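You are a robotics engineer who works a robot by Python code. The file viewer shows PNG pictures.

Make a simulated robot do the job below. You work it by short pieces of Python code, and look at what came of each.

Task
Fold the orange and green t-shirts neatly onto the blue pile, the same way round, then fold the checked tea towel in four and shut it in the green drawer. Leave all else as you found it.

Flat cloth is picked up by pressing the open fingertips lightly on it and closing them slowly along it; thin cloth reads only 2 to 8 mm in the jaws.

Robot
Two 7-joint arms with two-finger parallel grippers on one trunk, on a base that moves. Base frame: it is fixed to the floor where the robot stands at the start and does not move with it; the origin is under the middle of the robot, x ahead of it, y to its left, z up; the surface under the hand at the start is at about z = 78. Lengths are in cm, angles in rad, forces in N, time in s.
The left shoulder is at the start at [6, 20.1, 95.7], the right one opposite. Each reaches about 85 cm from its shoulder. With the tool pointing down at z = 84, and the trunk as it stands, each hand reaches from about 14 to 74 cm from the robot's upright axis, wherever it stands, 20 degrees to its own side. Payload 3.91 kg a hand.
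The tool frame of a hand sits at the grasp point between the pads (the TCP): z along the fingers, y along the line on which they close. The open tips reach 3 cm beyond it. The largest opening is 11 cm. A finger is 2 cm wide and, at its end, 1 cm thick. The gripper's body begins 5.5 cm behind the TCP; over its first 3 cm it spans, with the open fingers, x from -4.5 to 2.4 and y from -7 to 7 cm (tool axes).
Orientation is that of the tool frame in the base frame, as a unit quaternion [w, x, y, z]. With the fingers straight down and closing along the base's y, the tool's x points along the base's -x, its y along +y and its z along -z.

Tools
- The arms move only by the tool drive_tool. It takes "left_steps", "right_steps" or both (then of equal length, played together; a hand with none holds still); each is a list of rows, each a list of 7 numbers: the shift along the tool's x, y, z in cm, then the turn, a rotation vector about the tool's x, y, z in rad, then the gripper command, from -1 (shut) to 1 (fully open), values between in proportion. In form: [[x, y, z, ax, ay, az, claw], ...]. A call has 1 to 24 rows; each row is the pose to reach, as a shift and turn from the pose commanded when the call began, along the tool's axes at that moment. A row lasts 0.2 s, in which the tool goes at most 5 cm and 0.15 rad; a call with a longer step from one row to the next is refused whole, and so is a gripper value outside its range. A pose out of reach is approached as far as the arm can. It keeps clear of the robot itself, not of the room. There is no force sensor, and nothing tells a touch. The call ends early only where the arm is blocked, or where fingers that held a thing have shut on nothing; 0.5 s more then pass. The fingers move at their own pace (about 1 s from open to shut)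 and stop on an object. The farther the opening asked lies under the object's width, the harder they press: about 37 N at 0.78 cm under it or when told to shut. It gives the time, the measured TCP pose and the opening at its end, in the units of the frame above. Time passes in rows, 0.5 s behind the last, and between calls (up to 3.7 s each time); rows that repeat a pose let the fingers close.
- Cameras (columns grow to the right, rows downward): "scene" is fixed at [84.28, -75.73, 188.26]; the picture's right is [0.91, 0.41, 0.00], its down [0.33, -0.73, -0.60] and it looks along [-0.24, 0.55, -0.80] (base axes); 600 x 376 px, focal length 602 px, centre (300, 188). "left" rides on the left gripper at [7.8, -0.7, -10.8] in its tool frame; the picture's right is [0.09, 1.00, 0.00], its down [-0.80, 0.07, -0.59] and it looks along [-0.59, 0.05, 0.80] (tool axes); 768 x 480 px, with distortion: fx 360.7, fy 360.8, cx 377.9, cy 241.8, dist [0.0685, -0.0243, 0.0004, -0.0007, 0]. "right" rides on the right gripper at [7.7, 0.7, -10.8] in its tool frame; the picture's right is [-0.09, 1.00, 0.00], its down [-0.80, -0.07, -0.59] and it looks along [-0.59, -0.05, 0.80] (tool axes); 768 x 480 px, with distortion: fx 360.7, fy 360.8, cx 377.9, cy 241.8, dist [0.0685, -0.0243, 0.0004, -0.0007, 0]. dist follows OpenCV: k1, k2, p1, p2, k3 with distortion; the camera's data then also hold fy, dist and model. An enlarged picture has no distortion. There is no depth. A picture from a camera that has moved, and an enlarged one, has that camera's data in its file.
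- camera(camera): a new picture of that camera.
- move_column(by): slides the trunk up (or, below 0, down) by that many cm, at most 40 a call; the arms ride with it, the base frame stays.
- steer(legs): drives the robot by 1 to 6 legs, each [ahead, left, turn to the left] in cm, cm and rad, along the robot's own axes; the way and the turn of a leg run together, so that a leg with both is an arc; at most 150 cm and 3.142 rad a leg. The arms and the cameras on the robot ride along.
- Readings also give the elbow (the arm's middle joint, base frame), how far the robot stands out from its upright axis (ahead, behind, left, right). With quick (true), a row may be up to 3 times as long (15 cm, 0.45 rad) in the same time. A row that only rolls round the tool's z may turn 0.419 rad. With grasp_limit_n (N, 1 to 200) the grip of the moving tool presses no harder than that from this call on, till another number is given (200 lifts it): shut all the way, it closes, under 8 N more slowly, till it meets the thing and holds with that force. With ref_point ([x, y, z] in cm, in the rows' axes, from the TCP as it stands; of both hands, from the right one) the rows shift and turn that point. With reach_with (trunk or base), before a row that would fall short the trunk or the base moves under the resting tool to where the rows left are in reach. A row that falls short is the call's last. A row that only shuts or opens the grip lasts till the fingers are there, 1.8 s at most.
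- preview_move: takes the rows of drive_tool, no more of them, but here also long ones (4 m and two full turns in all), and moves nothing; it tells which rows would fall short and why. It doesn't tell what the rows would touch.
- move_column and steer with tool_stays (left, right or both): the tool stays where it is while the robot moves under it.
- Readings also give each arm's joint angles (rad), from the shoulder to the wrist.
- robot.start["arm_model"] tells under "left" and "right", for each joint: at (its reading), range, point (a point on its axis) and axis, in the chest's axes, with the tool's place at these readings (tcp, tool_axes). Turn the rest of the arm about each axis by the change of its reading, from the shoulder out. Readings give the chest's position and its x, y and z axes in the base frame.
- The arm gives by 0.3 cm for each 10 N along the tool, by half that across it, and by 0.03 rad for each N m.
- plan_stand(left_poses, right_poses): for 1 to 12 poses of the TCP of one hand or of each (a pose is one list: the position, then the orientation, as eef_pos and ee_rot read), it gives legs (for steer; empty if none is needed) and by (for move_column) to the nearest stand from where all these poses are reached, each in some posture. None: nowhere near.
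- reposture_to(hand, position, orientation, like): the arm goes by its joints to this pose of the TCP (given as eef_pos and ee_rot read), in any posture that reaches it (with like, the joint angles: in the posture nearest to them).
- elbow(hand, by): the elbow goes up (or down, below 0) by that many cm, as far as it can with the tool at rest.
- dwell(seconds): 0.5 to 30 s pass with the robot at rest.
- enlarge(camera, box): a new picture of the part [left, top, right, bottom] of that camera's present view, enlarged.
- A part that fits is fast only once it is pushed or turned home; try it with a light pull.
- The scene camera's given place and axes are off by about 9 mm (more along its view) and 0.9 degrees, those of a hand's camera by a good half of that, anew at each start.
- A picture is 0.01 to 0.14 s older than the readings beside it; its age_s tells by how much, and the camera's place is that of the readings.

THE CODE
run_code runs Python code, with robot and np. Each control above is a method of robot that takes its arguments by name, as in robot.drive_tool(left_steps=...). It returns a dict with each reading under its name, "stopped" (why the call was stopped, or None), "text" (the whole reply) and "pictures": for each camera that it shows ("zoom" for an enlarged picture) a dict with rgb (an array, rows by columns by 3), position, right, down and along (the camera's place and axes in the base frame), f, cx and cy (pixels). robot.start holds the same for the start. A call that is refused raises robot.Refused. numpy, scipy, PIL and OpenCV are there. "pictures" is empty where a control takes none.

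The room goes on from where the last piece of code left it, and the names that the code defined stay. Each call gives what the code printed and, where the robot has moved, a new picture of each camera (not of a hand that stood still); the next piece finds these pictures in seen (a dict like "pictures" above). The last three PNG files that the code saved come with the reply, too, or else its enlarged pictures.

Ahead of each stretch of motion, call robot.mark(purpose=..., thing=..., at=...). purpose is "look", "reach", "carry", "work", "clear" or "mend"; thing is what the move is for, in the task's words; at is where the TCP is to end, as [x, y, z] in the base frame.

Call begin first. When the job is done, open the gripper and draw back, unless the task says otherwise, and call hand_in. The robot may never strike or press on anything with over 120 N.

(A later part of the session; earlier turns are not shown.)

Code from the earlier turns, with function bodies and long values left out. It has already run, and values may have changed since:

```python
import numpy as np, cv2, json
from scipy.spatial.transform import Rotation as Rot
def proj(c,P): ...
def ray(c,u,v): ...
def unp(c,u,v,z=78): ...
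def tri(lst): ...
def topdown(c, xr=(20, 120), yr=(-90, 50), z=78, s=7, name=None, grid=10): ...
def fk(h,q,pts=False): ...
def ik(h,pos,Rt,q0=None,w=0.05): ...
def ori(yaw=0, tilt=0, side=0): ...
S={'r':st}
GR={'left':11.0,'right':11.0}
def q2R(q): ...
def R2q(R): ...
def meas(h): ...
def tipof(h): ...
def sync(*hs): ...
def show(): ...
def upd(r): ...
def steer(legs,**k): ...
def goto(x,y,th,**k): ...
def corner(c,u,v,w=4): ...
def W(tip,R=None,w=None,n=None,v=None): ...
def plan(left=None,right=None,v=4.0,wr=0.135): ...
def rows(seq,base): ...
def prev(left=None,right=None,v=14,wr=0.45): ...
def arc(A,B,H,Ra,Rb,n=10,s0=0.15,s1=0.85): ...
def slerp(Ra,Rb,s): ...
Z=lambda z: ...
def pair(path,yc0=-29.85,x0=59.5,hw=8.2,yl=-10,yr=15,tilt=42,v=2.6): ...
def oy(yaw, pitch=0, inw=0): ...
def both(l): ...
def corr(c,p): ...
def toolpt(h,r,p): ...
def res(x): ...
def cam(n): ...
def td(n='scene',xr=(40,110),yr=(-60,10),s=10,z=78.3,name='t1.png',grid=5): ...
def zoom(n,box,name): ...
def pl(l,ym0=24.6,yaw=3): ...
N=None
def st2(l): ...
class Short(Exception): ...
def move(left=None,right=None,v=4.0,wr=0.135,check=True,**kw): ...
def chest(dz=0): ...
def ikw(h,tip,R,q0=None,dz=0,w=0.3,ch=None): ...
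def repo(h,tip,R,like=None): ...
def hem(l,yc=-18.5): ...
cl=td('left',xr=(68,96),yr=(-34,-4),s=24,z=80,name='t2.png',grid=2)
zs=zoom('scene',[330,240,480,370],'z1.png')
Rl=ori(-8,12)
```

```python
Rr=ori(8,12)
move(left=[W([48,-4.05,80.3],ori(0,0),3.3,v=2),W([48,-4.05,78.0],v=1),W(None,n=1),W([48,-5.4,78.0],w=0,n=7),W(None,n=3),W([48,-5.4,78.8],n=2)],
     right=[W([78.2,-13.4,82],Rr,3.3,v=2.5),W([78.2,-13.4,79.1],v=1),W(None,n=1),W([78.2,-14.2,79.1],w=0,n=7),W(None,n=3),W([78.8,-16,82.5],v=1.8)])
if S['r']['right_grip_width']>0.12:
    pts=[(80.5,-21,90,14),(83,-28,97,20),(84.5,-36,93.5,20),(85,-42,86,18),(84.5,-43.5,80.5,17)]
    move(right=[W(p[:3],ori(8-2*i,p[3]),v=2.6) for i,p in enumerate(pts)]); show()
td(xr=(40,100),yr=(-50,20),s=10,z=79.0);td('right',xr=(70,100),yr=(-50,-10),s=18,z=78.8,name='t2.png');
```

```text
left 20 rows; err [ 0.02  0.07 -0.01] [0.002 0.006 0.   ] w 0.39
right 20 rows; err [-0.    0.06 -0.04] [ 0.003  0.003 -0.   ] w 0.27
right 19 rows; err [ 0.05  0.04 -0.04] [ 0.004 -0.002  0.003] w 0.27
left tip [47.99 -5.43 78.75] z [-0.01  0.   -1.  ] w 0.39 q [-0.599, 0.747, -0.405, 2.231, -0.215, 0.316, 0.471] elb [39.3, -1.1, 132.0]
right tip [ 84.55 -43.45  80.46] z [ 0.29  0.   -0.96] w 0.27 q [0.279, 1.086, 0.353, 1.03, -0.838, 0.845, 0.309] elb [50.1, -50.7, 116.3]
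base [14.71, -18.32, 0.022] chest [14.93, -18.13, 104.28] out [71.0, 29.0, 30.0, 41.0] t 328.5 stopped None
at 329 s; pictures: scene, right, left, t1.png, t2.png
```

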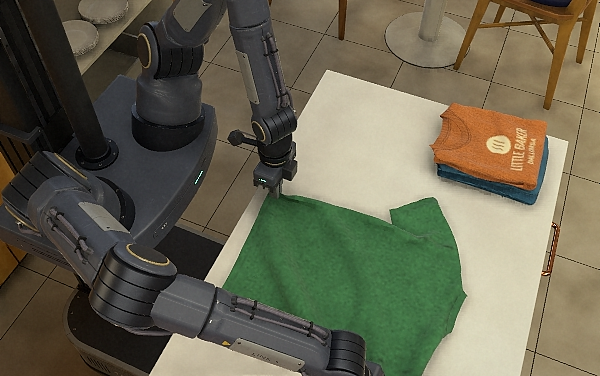

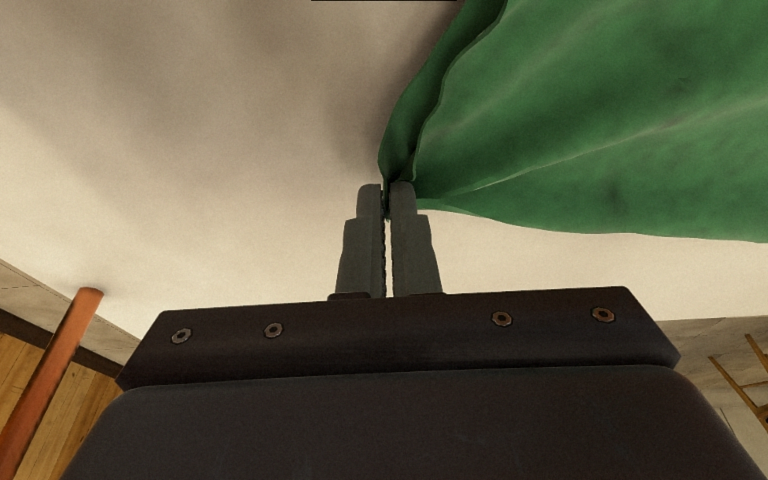

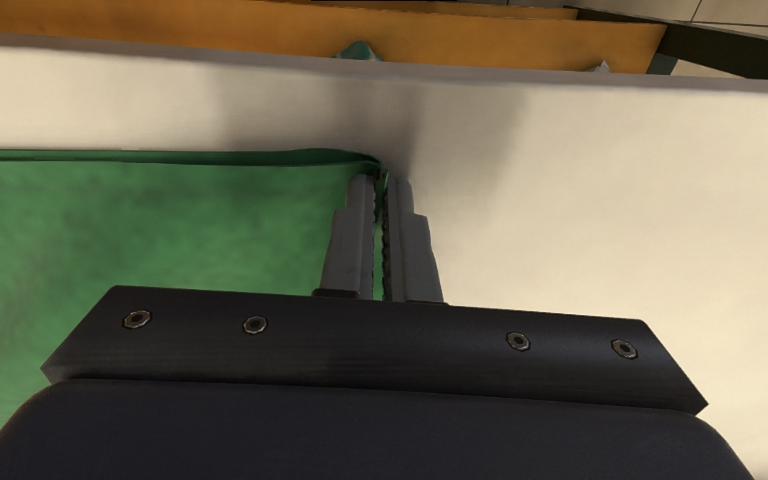

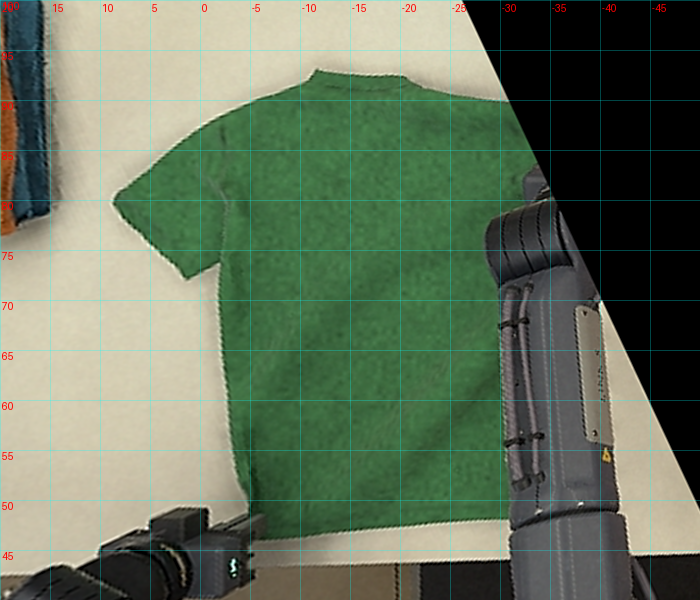

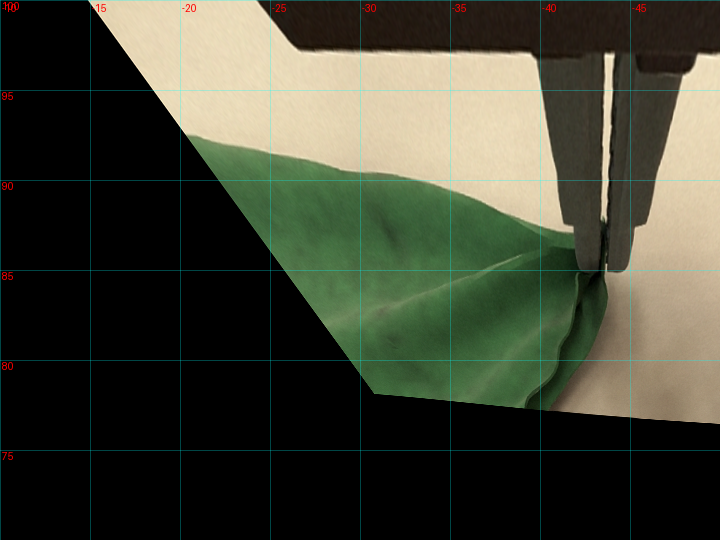

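```python
robot.mark(purpose='work',thing='green t-shirt',at=[80.5,-12.5,84])
pts=[(83.3,-42,81.5),(83,-38,85.3),(82.5,-32.5,89),(82,-27,90.5),(81.5,-21.5,88.8),(81,-16.5,85),(80.8,-12.7,80.8)]
move(right=[W(p,ori(1.5*i,17),v=2.3) for i,p in enumerate(pts)]); show()
td(xr=(40,100),yr=(-50,20),s=10,z=79.2);td('right',xr=(70,100),yr=(-38,2),s=18,z=79.5,name='t2.png');
```

```text
right 19 rows; err [ 0.1  -0.02 -0.03] [-0.001  0.001 -0.003] w 0.27
left tip [47.98 -5.37 78.73] z [-0.01  0.   -1.  ] w 0.39 q [-0.6, 0.744, -0.405, 2.231, -0.215, 0.319, 0.471] elb [39.2, -1.1, 132.0]
right tip [ 80.89 -12.73  80.77] z [ 0.29  0.04 -0.96] w 0.27 q [-0.244, 1.3, 0.326, 0.929, -0.906, 0.935, 0.684] elb [52.6, -33.2, 115.4]
base [14.71, -18.32, 0.022] chest [14.93, -18.06, 104.19] out [68.0, 29.0, 30.0, 29.0] t 333.7 stopped None
at 334 s; pictures: scene, right, t1.png, t2.png
```

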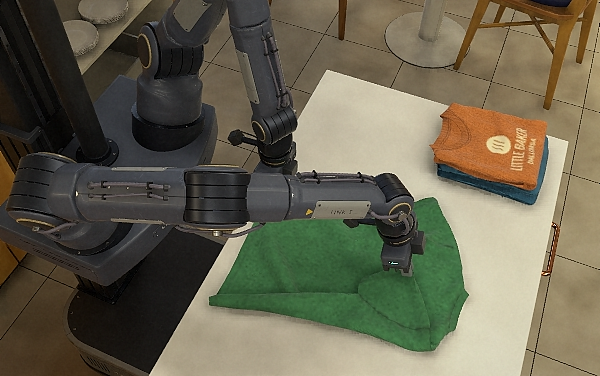

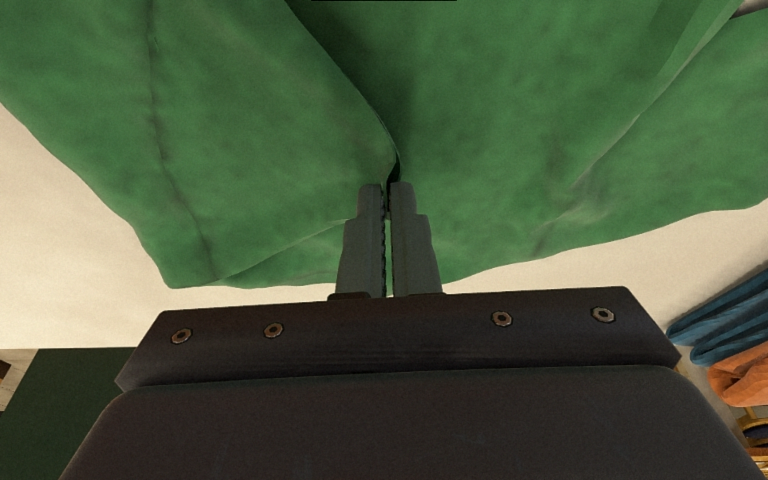

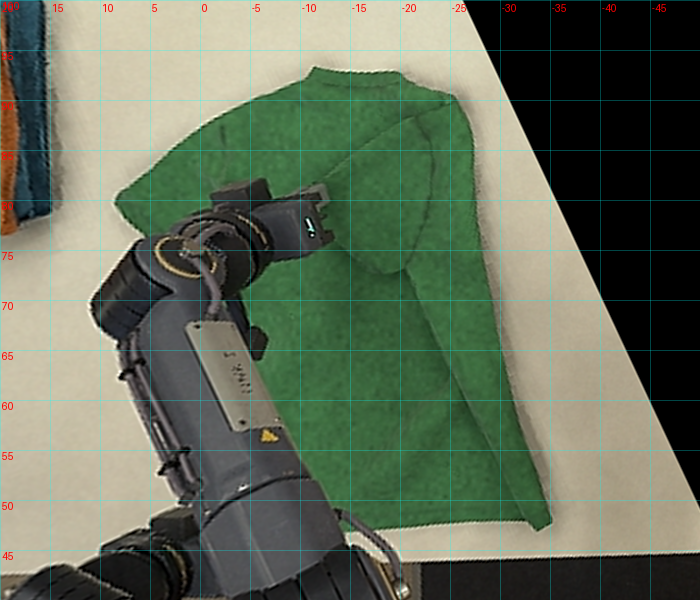

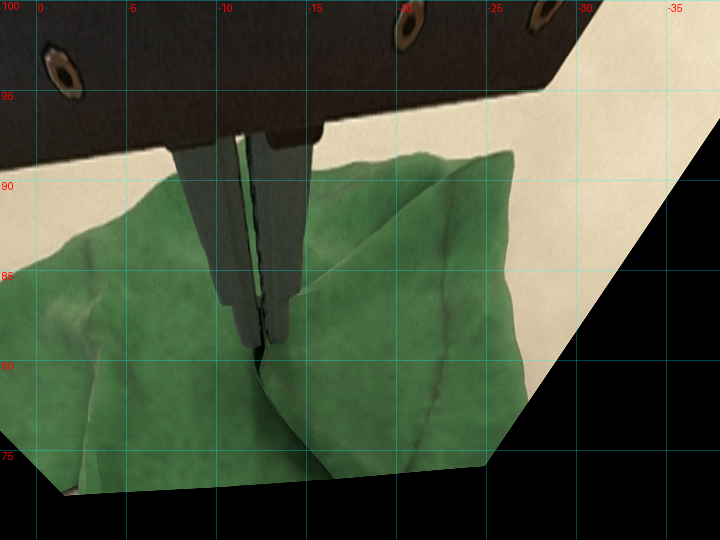

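```python
robot.mark(purpose='reach',thing='green t-shirt',at=[50,-32.5,86])
move(right=[W([80.8,-12.6,80.0],n=1),W(None,w=2.6,n=4),W([80.6,-10.3,79.8],v=1.3),W([79,-11,85],v=2.5),W([52,-32,87],ori(16,0),3,v=4.8),W([49.3,-32.6,83.5])]); show()
zs=zoom('scene',[190,260,290,330],'z1.png'); cr=td('right',xr=(43,63),yr=(-42,-22),s=32,z=79,name='t3.png',grid=2); td(xr=(40,100),yr=(-50,20),s=10,z=79.2);
```

```text
right 20 rows; err [ 0.08 -0.01 -0.04] [ 0.  0. -0.] w 2.85
left tip [47.99 -5.42 78.78] z [-0.01  0.   -1.  ] w 0.39 q [-0.597, 0.75, -0.403, 2.229, -0.215, 0.316, 0.469] elb [39.4, -1.1, 132.1]
right tip [ 49.38 -32.61  83.46] z [ 0.  0. -1.] w 2.85 q [0.086, 0.532, 0.328, 2.229, -0.878, 0.684, 0.716] elb [38.39, -49.1, 131.2]
base [14.71, -18.32, 0.022] chest [14.86, -18.11, 104.35] out [40.0, 29.0, 30.0, 39.0] t 338.9 stopped None
at 339 s; pictures: scene, right, z1.png, t3.png, t1.png
```

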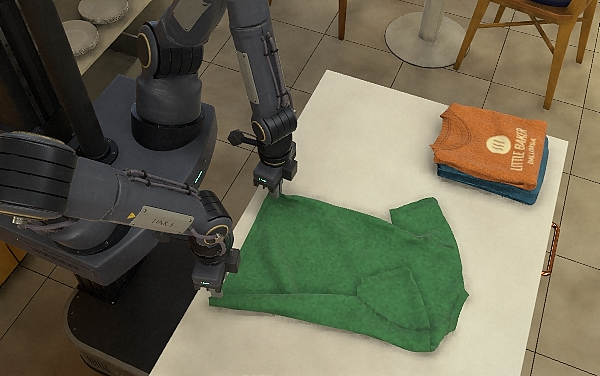

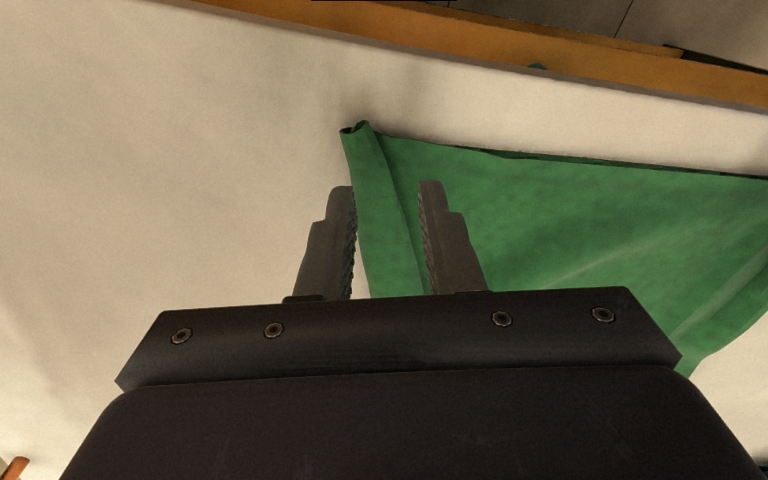

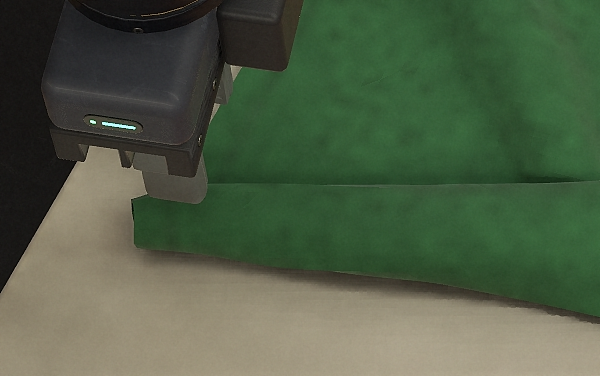

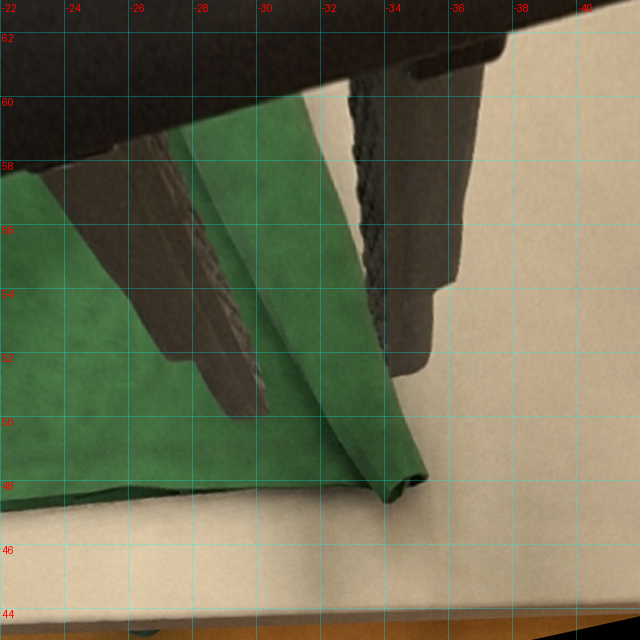

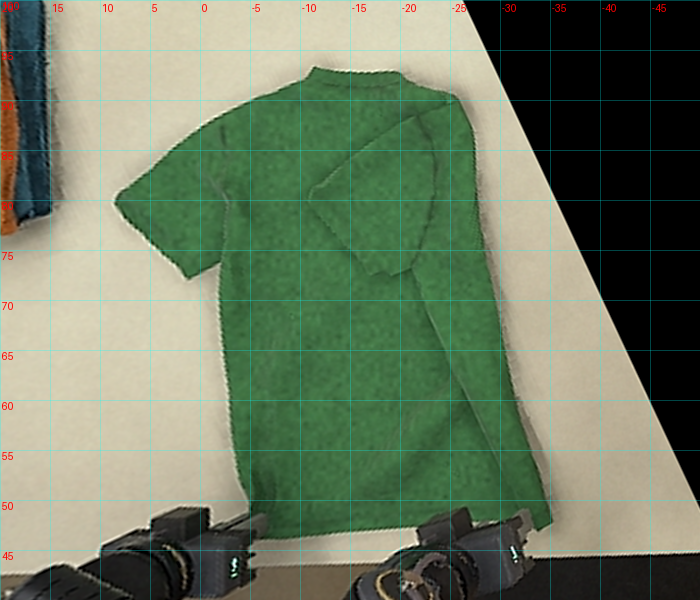

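```python
robot.mark(purpose='work',thing='green t-shirt',at=[47.5,-13.5,83])
Rr=ori(16,0)
move(right=[W([49.7,-32.9,81],Rr,3.0,v=2),W([49.7,-32.9,78.85],v=1),W([49.8,-33.3,78.85],w=0,n=7),W(None,n=3)])
print(S['r']['right_grip_width'])
move(left=[W([48,-7,81.3],ori(2,0),v=1.4),W([48.2,-10.3,82.3],ori(4,0),v=1.4),W([48.6,-13.6,80.4],ori(4,0),v=1.4),W([48.6,-13.8,79.7],w=2.5,n=4),W([48.8,-17.6,79.3],v=1.2),W([49,-16,85],v=3)])
robot.mark(purpose='reach',thing='green t-shirt',at=[75,2,88])
nL=np.array([-0.68,0.73,0]); RL=ori(43)
move(left=[W([74,4,86],RL,3.6,v=4.8)]); show()
td(xr=(40,100),yr=(-50,20),s=10,z=79.0); td('left',xr=(66,90),yr=(-10,14),s=28,z=78.5,name='t2.png',grid=2);
```

```text
right 15 rows; err [ 0.13 -0.01 -0.06] [ 0.002  0.    -0.   ] w 0.3
0.3
left 19 rows; err [ 0.02 -0.01 -0.05] [-0.     0.004  0.002] w 2.46
left 7 rows; err [-0.03  0.03 -0.04] [-0.003  0.003  0.001] w 3.48
left tip [73.96  4.02 85.96] z [-0. -0. -1.] w 3.48 q [-0.283, 0.958, -0.501, 1.194, 0.066, 1.047, 0.679] elb [46.8, 2.1, 125.31]
right tip [ 49.89 -33.29  78.83] z [ 0.  0. -1.] w 0.3 q [0.082, 0.667, 0.23, 2.218, -1.058, 0.571, 0.833] elb [42.1, -48.4, 128.7]
base [14.71, -18.32, 0.022] chest [14.94, -18.09, 104.31] out [65.0, 29.0, 29.0, 38.0] t 355.0 stopped None
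at 355 s; pictures: scene, right, left, t1.png, t2.png
```

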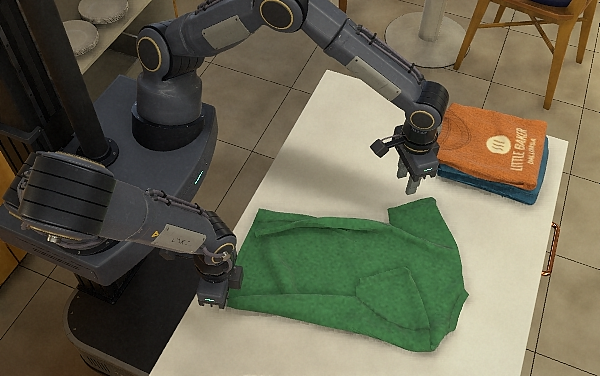

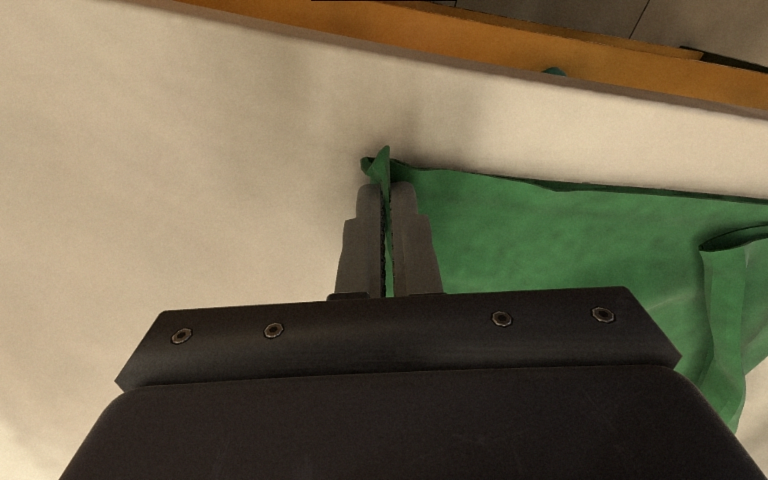

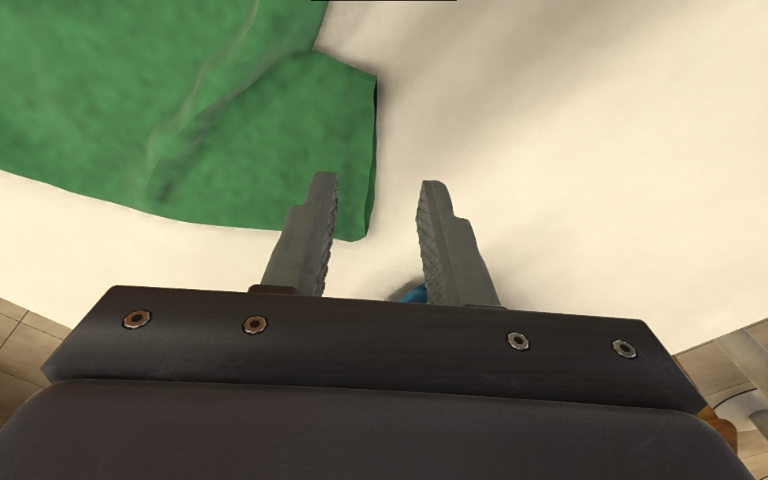

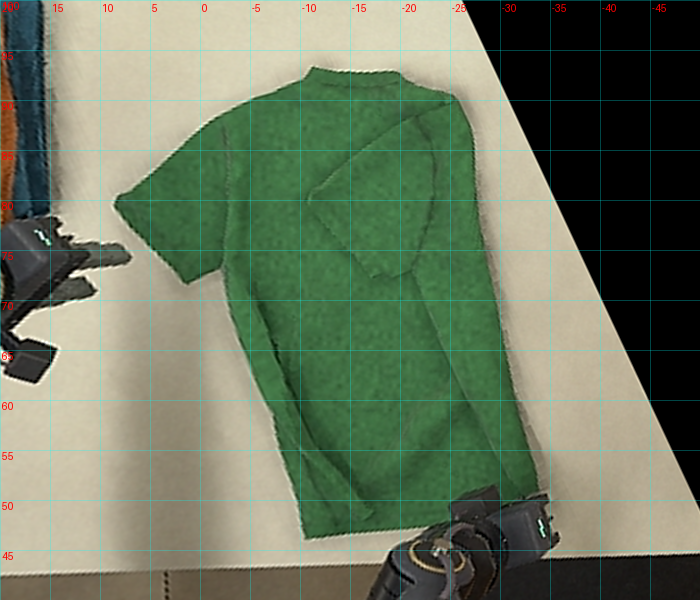

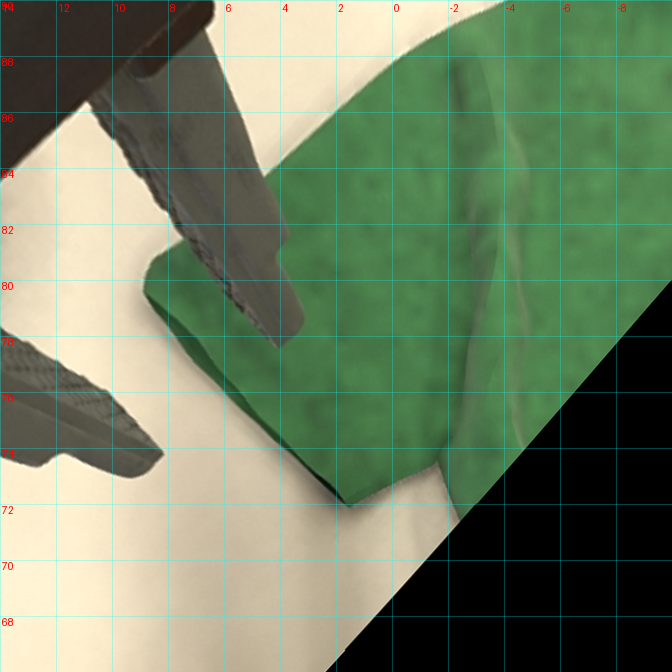

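```python
Rl=ori(5,8)
robot.mark(purpose='work',thing='green t-shirt',at=[48.5,-23,83])
move(left=[W([79.9,7.15,81.5],Rl,3.3,v=2.5),W([79.9,7.15,78.1],v=1),W(None,n=1),W([80,5.8,78.1],w=0,n=7),W(None,n=3)],
     right=[W([49.6,-31.5,81.5],ori(13,0),v=1.4),W([49.2,-27.5,83],ori(8,0),v=1.4),None,W([48.9,-23.2,80.2],ori(5,0),v=1.0),W(None,w=2.4,n=3)])
move(right=[W([48.9,-23,79.4],n=1),W([48.8,-20.5,79.3],v=1.2),W([49,-21.5,85],v=3),W([47,-33,88],ori(60,0),3.5)])
robot.mark(purpose='work',thing='green t-shirt',at=[81.5,-20,84.5])
pts=[(80.2,3.8,82),(80.6,0,86),(81,-4,88.3),(81.4,-8,89),(81.8,-12.5,87.6),(82.1,-16.5,85),(82.3,-20,81.6)]
move(left=[W(p,ori(5-2.5*i,9+1.6*i,1.5*i),v=2.3) for i,p in enumerate(pts)]); show()
td(xr=(40,100),yr=(-50,20),s=10,z=79.2);
```

```text
left 21 rows; err [0.04 0.09 0.24] [ 0.004 -0.005 -0.001] w 0.27
right 21 rows; err [0.12 0.02 0.01] [ 0.    -0.004 -0.003] w 2.43
right 14 rows; err [ 0.05 -0.03 -0.04] [0.003 0.002 0.002] w 3.33
left 19 rows; err [-0.02  0.08 -0.05] [ 0.002 -0.002  0.   ] w 0.27
left tip [ 82.29 -19.92  81.55] z [ 0.34  0.1  -0.94] w 0.27 q [-0.578, 1.347, -0.405, 0.864, -0.211, 0.843, 0.408] elb [48.2, -11.6, 117.5]
right tip [ 47.06 -33.07  87.93] z [-0.  0. -1.] w 3.33 q [0.279, 0.386, 0.613, 2.279, -0.784, 0.831, -0.093] elb [33.6, -51.9, 132.6]
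base [14.71, -18.32, 0.022] chest [14.91, -18.17, 104.31] out [69.0, 29.0, 30.0, 42.0] t 367.6 stopped None
at 368 s; pictures: scene, right, left, t1.png
```

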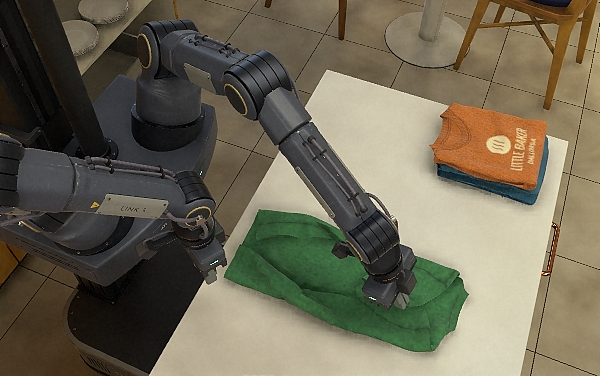

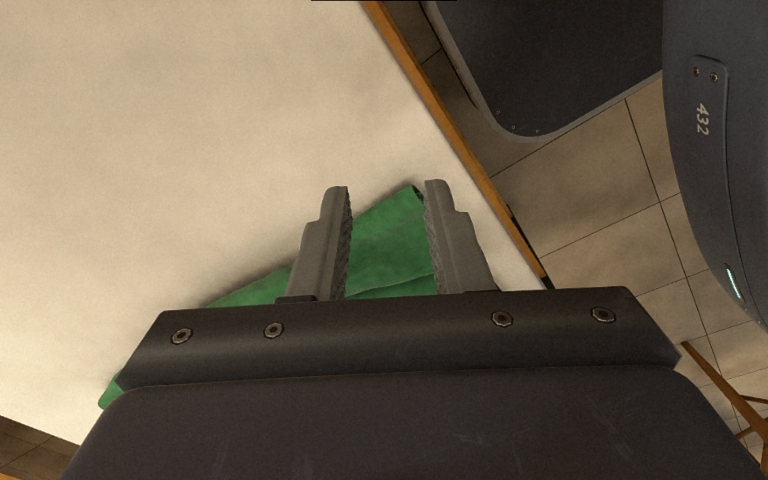

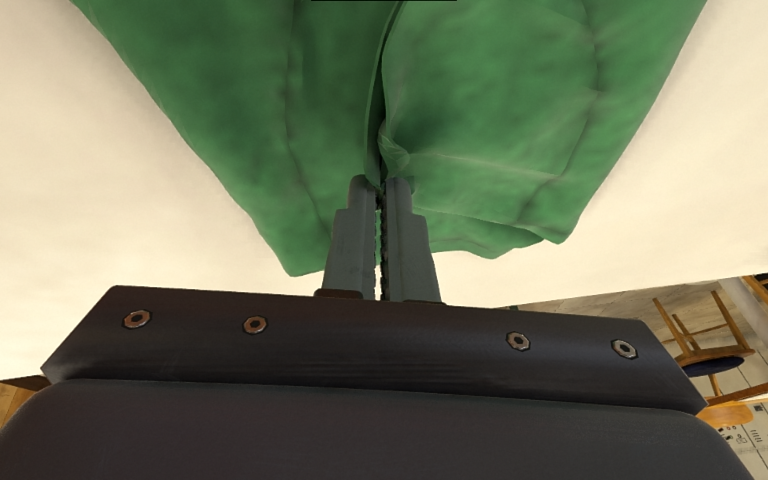

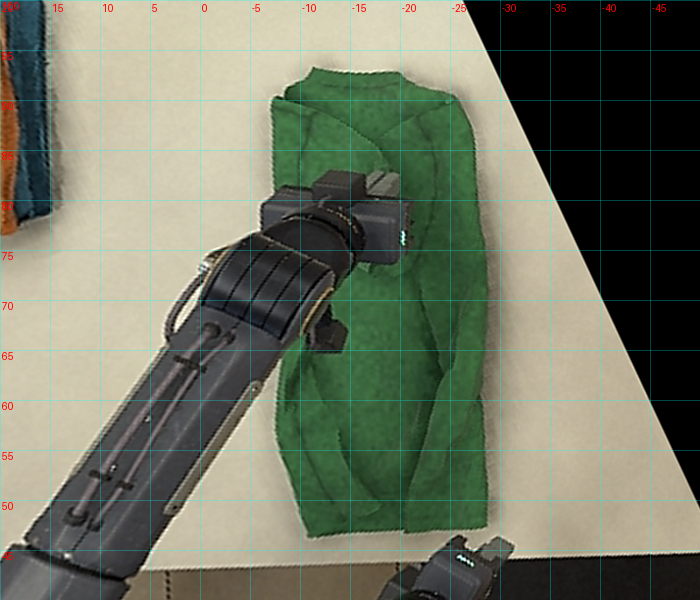

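```python
robot.mark(purpose='clear',thing='green t-shirt',at=[48,-10,90])
move(left=[W([82.3,-20.3,80.4],n=2),W(None,w=2.5,n=4),W([82.3,-24.3,80.0],v=1.3),W([80,-23,86],v=2.5),W([50,-10,88],ori(-70,5),3.6,v=4.8),W([48,-12,85],ori(-87,12))],right=[None,None,None,None,W([47.5,-29,87],ori(85,8),3.6),W([48.5,-26.5,85],ori(93,12))]); show()
td(xr=(40,100),yr=(-50,20),s=10,z=79.2); td('left',xr=(42,66),yr=(-32,-4),s=24,z=78.8,name='t2.png',grid=2); td('right',xr=(42,66),yr=(-32,-4),s=24,z=78.8,name='t3.png',grid=2);
```

```text
left 25 rows; err [ 0.04  0.11 -0.02] [0.001 0.001 0.002] w 3.57
right 25 rows; err [ 0.02 -0.01 -0.05] [ 0.     0.003 -0.001] w 3.63
left tip [ 48.04 -11.89  84.97] z [ 0.01 -0.21 -0.98] w 3.57 q [-0.323, 0.538, 0.051, 2.217, -0.374, 0.459, -0.829] elb [36.6, 7.3, 133.5]
right tip [ 48.51 -26.51  84.95] z [-0.01  0.21 -0.98] w 3.63 q [0.349, 0.609, 0.716, 2.232, -0.894, 0.689, -0.543] elb [39.6, -53.5, 128.1]
base [14.71, -18.32, 0.022] chest [14.85, -18.11, 104.29] out [40.0, 29.0, 32.0, 44.0] t 375.5 stopped None
at 375 s; pictures: scene, right, left, t1.png, t2.png, t3.png
```

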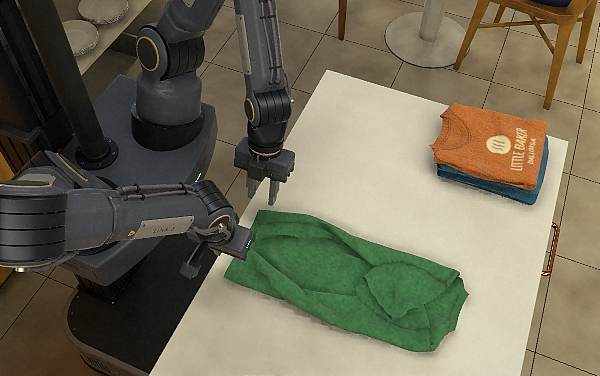

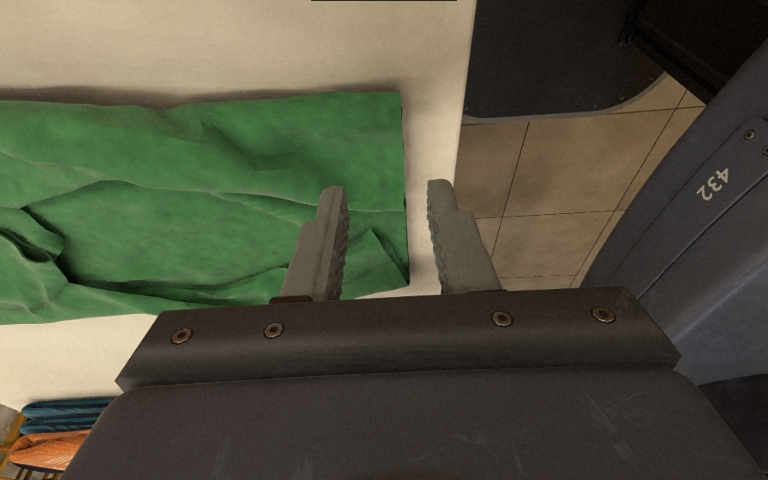

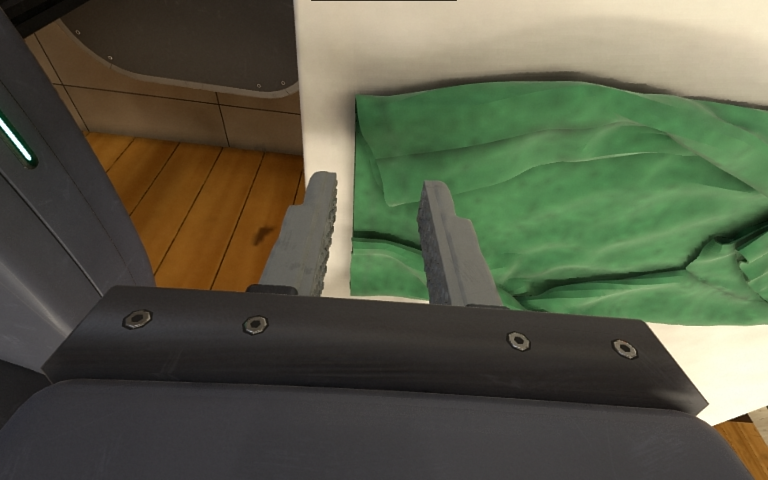

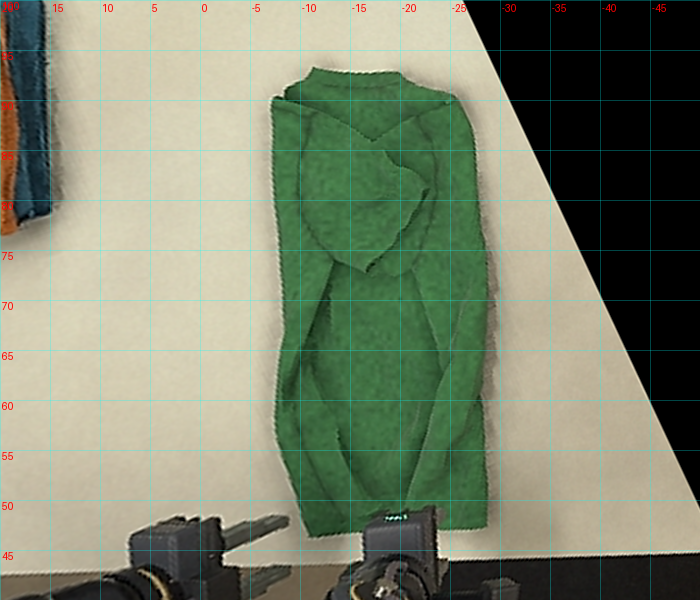

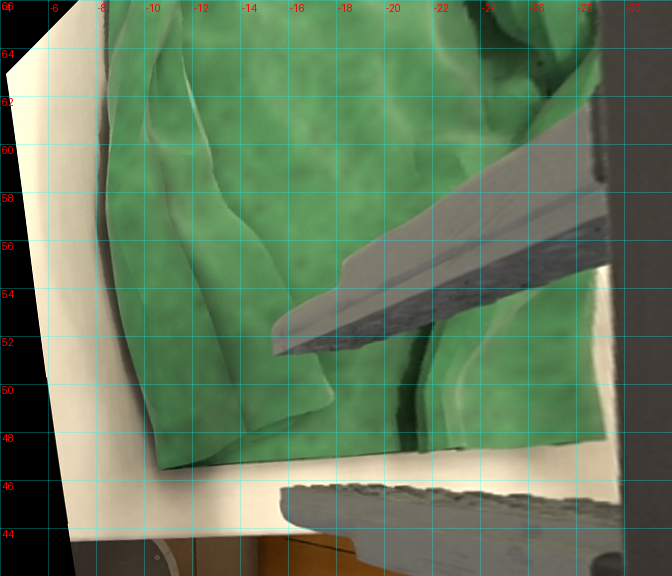

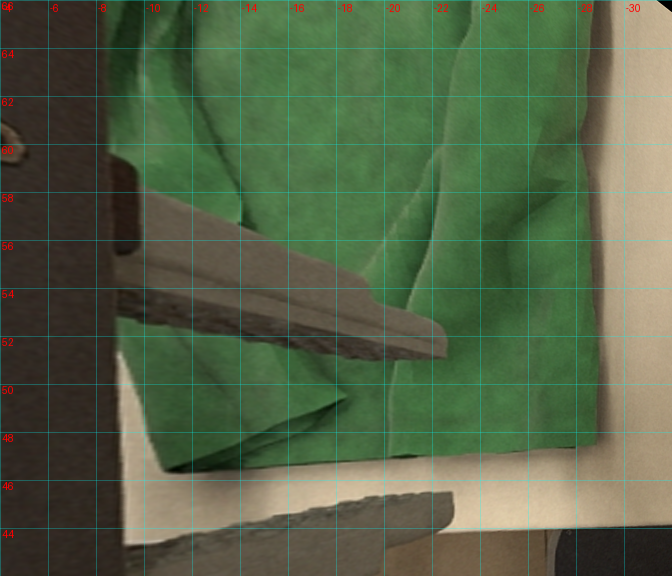

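```python
def two(l,yaw=3.5,yc=-19.6,x0=48.7,hw=7.1,inw=12):
    L=[];Rr=[]; Rz=Rot.from_euler('z',yaw,degrees=True).as_matrix()
    for x,z,p,w,n,v in l:
        c=np.array([x,yc+(x-x0)*np.tan(np.radians(yaw)),z])
        L.append(W(c+Rz@[0,hw,0],Rz@oy(-90,p,inw),w,n,v)); Rr.append(W(c+Rz@[0,-hw,0],Rz@oy(90,p,inw),w,n,v))
    return dict(left=L,right=Rr)
robot.mark(purpose='reach',thing='green t-shirt',at=[48.5,-12,81.3])
move(**two([(48.6,80.5,4,3.8,N,2.5),(48.6,78.25,4,3.8,N,0.9),(48.6,78.25,4,3.8,1,N),(50.1,78.25,9,0.7,8,N),(50.2,78.25,9,0,4,N)]))
robot.mark(purpose='work',thing='green t-shirt',at=[47,-12,97])
move(**two([(49.5,82,8,0,N,1.6),(47.5,88,4,0,N,2),(46,93.5,0,0,N,2)])); show()
td(xr=(40,100),yr=(-50,20),s=10,z=79.2);
```

```text
STOPPED stopped in row 15 (left hand): the held thing left the tool; the commanded pose is now the measured one
[]
left tip [ 49.69 -12.42  78.5 ] z [ 0.17 -0.2  -0.96] w 0.57 q [-0.585, 0.782, -0.281, 2.278, -0.506, -0.002, -0.675] elb [40.2, -1.6, 131.4]
right tip [ 50.58 -26.54  78.43] z [ 0.14  0.22 -0.97] w 0.63 q [0.164, 0.742, 0.379, 2.288, -1.55, 0.396, -0.033] elb [43.8, -49.7, 126.4]
base [14.71, -18.32, 0.022] chest [14.84, -18.12, 104.29] out [40.0, 29.0, 30.0, 40.0] t 380.0 stopped stopped in row 15 (left hand): the held thing left the tool; the commanded pose is now the measured one
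Traceback (most recent call last):
  File "code103", line 8, in <module>
    move(**two([(48.6,80.5,4,3.8,N,2.5),(48.6,78.25,4,3.8,N,0.9),(48.6,78.25,4,3.8,1,N),(50.1,78.25,9,0.7,8,N),(50.2,78.25,9,0,4,N)]))
    ~~~~^^^^^^^^^^^^^^^^^^^^^^^^^^^^^^^^^^^^^^^^^^^^^^^^^^^^^^^^^^^^^^^^^^^^^^^^^^^^^^^^^^^^^^^^^^^^^^^^^^^^^^^^^^^^^^^^^^^^^^^^^^^^^^
  File "code55", line 15, in move
    print([(k,r[k]) for k in bad]); sync(*o.keys()); show(); raise Short('ended early')
                                                             ^^^^^^^^^^^^^^^^^^^^^^^^^^
Short: ended early
at 380 s; pictures: scene, right, left
```

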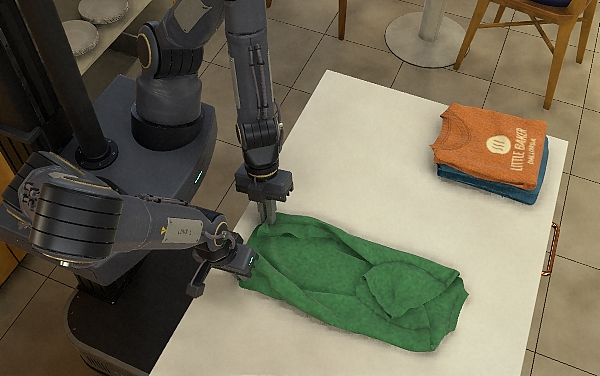

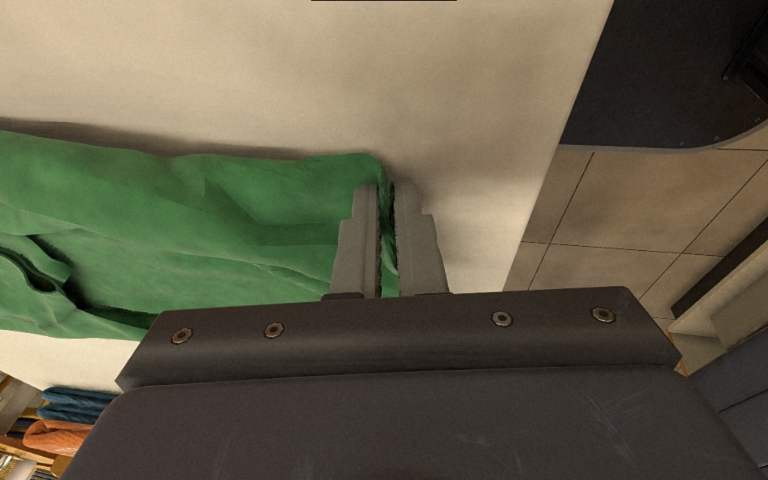

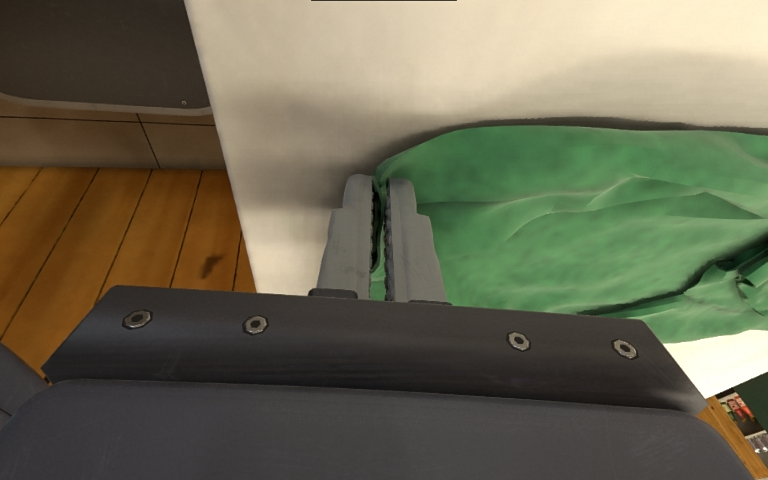

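```python
GR['left']=GR['right']=0
robot.mark(purpose='work',thing='green t-shirt',at=[47,-12,97])
move(**two([(50.2,78.4,9,0,3,N),(49.5,82,8,0,N,1.6),(47.5,88,4,0,N,2)])); show()
```

```text
left 10 rows; err [-0.01  0.06 -0.14] [-0.001  0.001 -0.003] w 0.33
right 10 rows; err [-0.05 -0.05 -0.02] [-0.003 -0.003 -0.002] w 0.39
left tip [ 47.05 -12.53  87.86] z [ 0.08 -0.2  -0.98] w 0.33 q [-0.452, 0.426, 0.003, 2.274, -0.374, 0.461, -0.761] elb [32.7, 7.2, 135.3]
right tip [ 47.9  -26.82  87.98] z [ 0.06  0.21 -0.98] w 0.39 q [0.354, 0.461, 0.759, 2.292, -0.819, 0.661, -0.585] elb [35.5, -53.1, 131.0]
base [14.71, -18.32, 0.022] chest [14.83, -18.11, 104.3] out [38.0, 29.0, 32.0, 43.0] t 383.3 stopped None
at 383 s; pictures: scene, right, left
```

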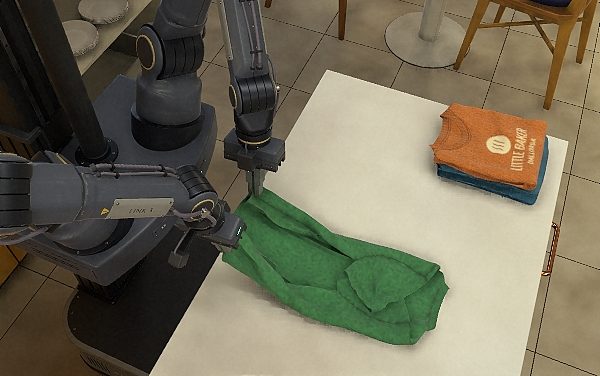

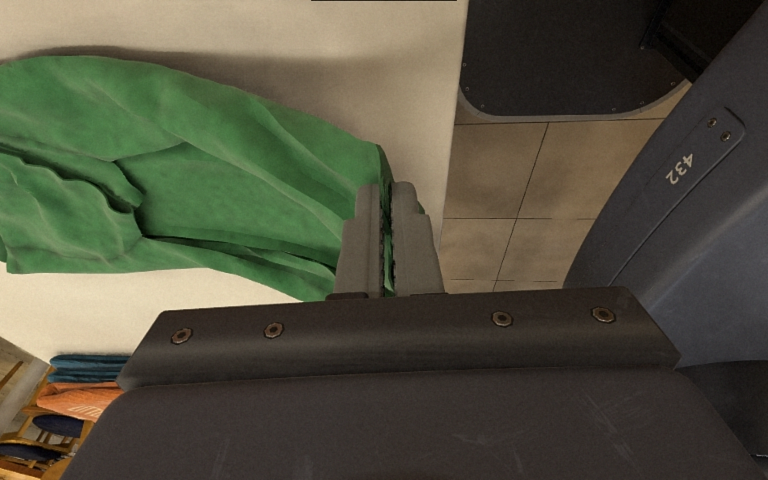

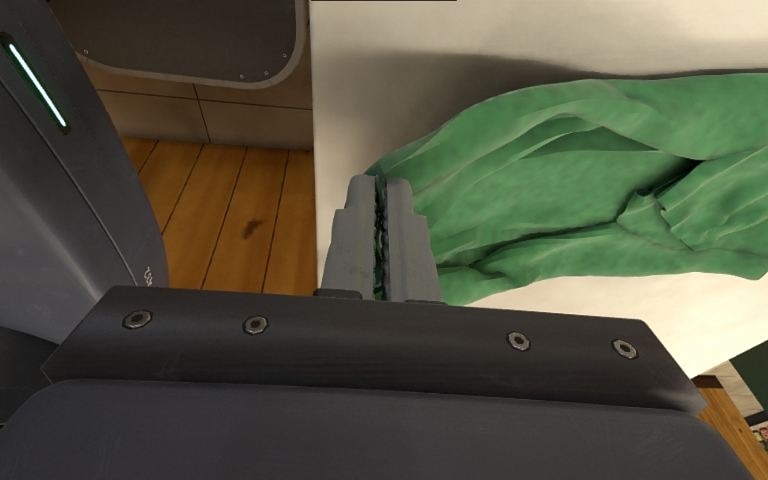

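```python
move(**two([(44.5,96,0,0,N,2)])); show(); td(xr=(35,95),yr=(-45,10),s=12,z=79.0);
```

```text
left 5 rows; err [-0.08  0.05 -0.14] [-0.    -0.002  0.   ] w 0.33
right 5 rows; err [-0.04 -0.03 -0.  ] [-0.001  0.     0.004] w 0.39
left tip [ 43.99 -12.72  95.86] z [ 0.01 -0.21 -0.98] w 0.33 q [-0.461, 0.192, 0.12, 2.213, -0.202, 0.815, -0.806] elb [25.9, 11.0, 136.5]
right tip [ 44.89 -26.98  95.99] z [-0.01  0.21 -0.98] w 0.39 q [0.518, 0.208, 1.019, 2.224, -0.377, 0.922, -0.869] elb [27.4, -52.6, 134.2]
base [14.71, -18.32, 0.022] chest [14.78, -18.09, 104.3] out [36.0, 29.0, 36.0, 42.0] t 384.8 stopped None
at 385 s; pictures: scene, right, left, t1.png
```

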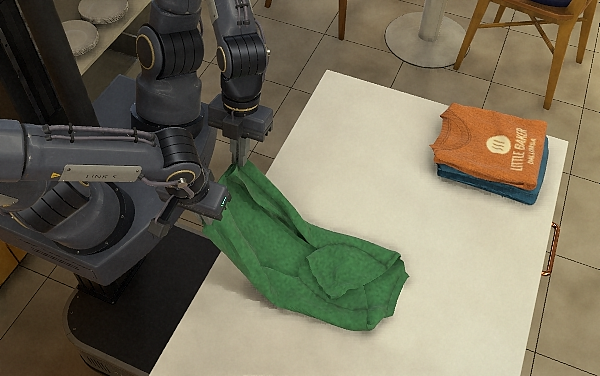

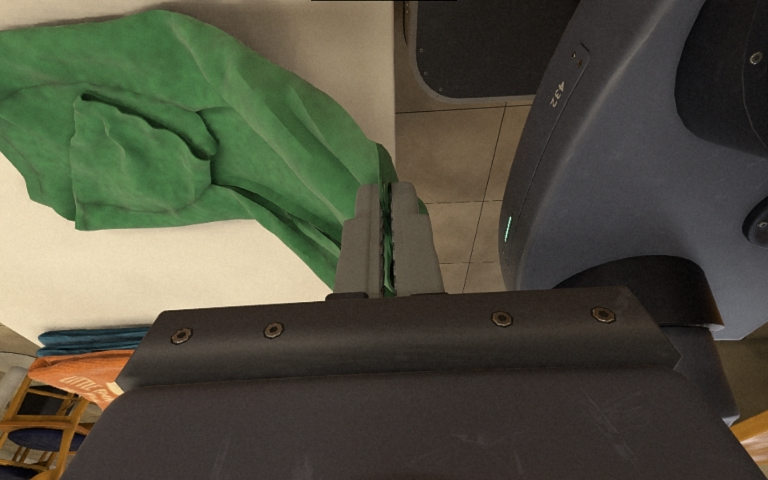

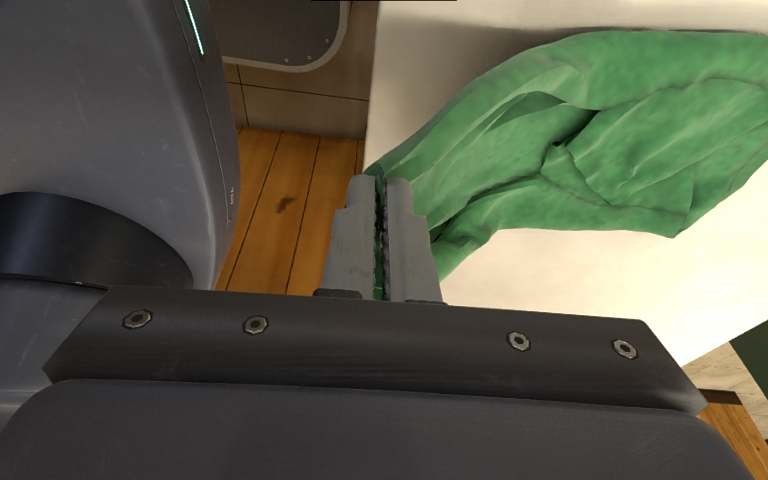

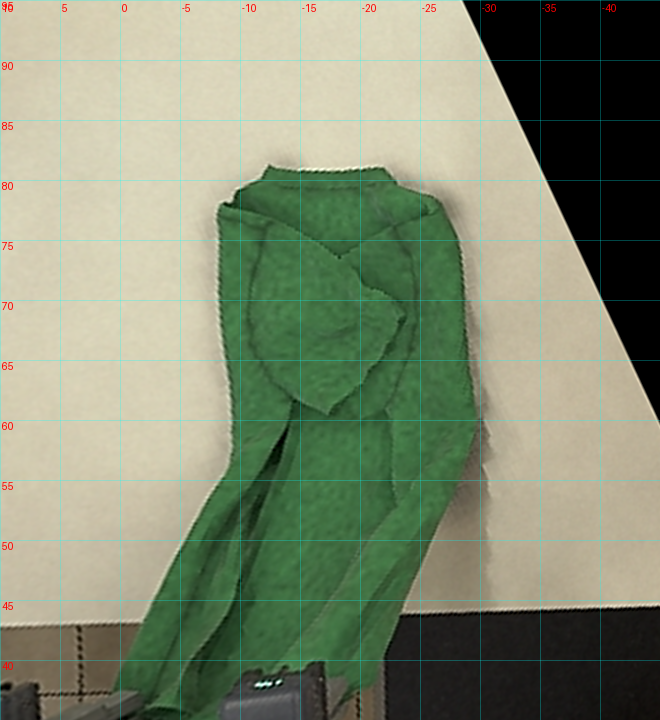

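```python
robot.mark(purpose='work',thing='green t-shirt',at=[74,-11,84])
move(**two([(50,97,-3,0,N,2.3),(57,96.2,-8,0,N,2.3),(63,92.5,-14,0,N,2.2),(68.5,87,-20,0,N,2.2),(72.3,82.2,-24,0,N,1.8)])); show(); td(xr=(45,90),yr=(-40,5),s=14,z=79.5); td('left',xr=(52,86),yr=(-33,-3),s=20,z=79.3,name='t2.png',grid=2); td('right',xr=(52,86),yr=(-33,-3),s=20,z=79.3,name='t3.png',grid=2);
```

```text
left 19 rows; err [ 0.    0.03 -0.12] [-0.002 -0.005 -0.002] w 0.33
right 19 rows; err [-0.04 -0.02 -0.03] [-0.001 -0.002  0.001] w 0.36
left tip [ 71.88 -11.04  82.08] z [-0.38 -0.23 -0.89] w 0.33 q [-0.112, 1.29, 0.065, 0.728, -0.101, 1.531, -1.251] elb [52.5, 2.7, 114.4]
right tip [ 72.7  -25.26  82.17] z [-0.41  0.18 -0.89] w 0.36 q [0.075, 1.367, 0.618, 0.661, -0.642, 1.67, -1.183] elb [54.21, -42.1, 110.0]
base [14.71, -18.32, 0.022] chest [15.01, -18.09, 104.34] out [73.0, 29.0, 29.0, 33.0] t 389.3 stopped None
at 390 s; pictures: scene, right, left, t1.png, t2.png, t3.png
```

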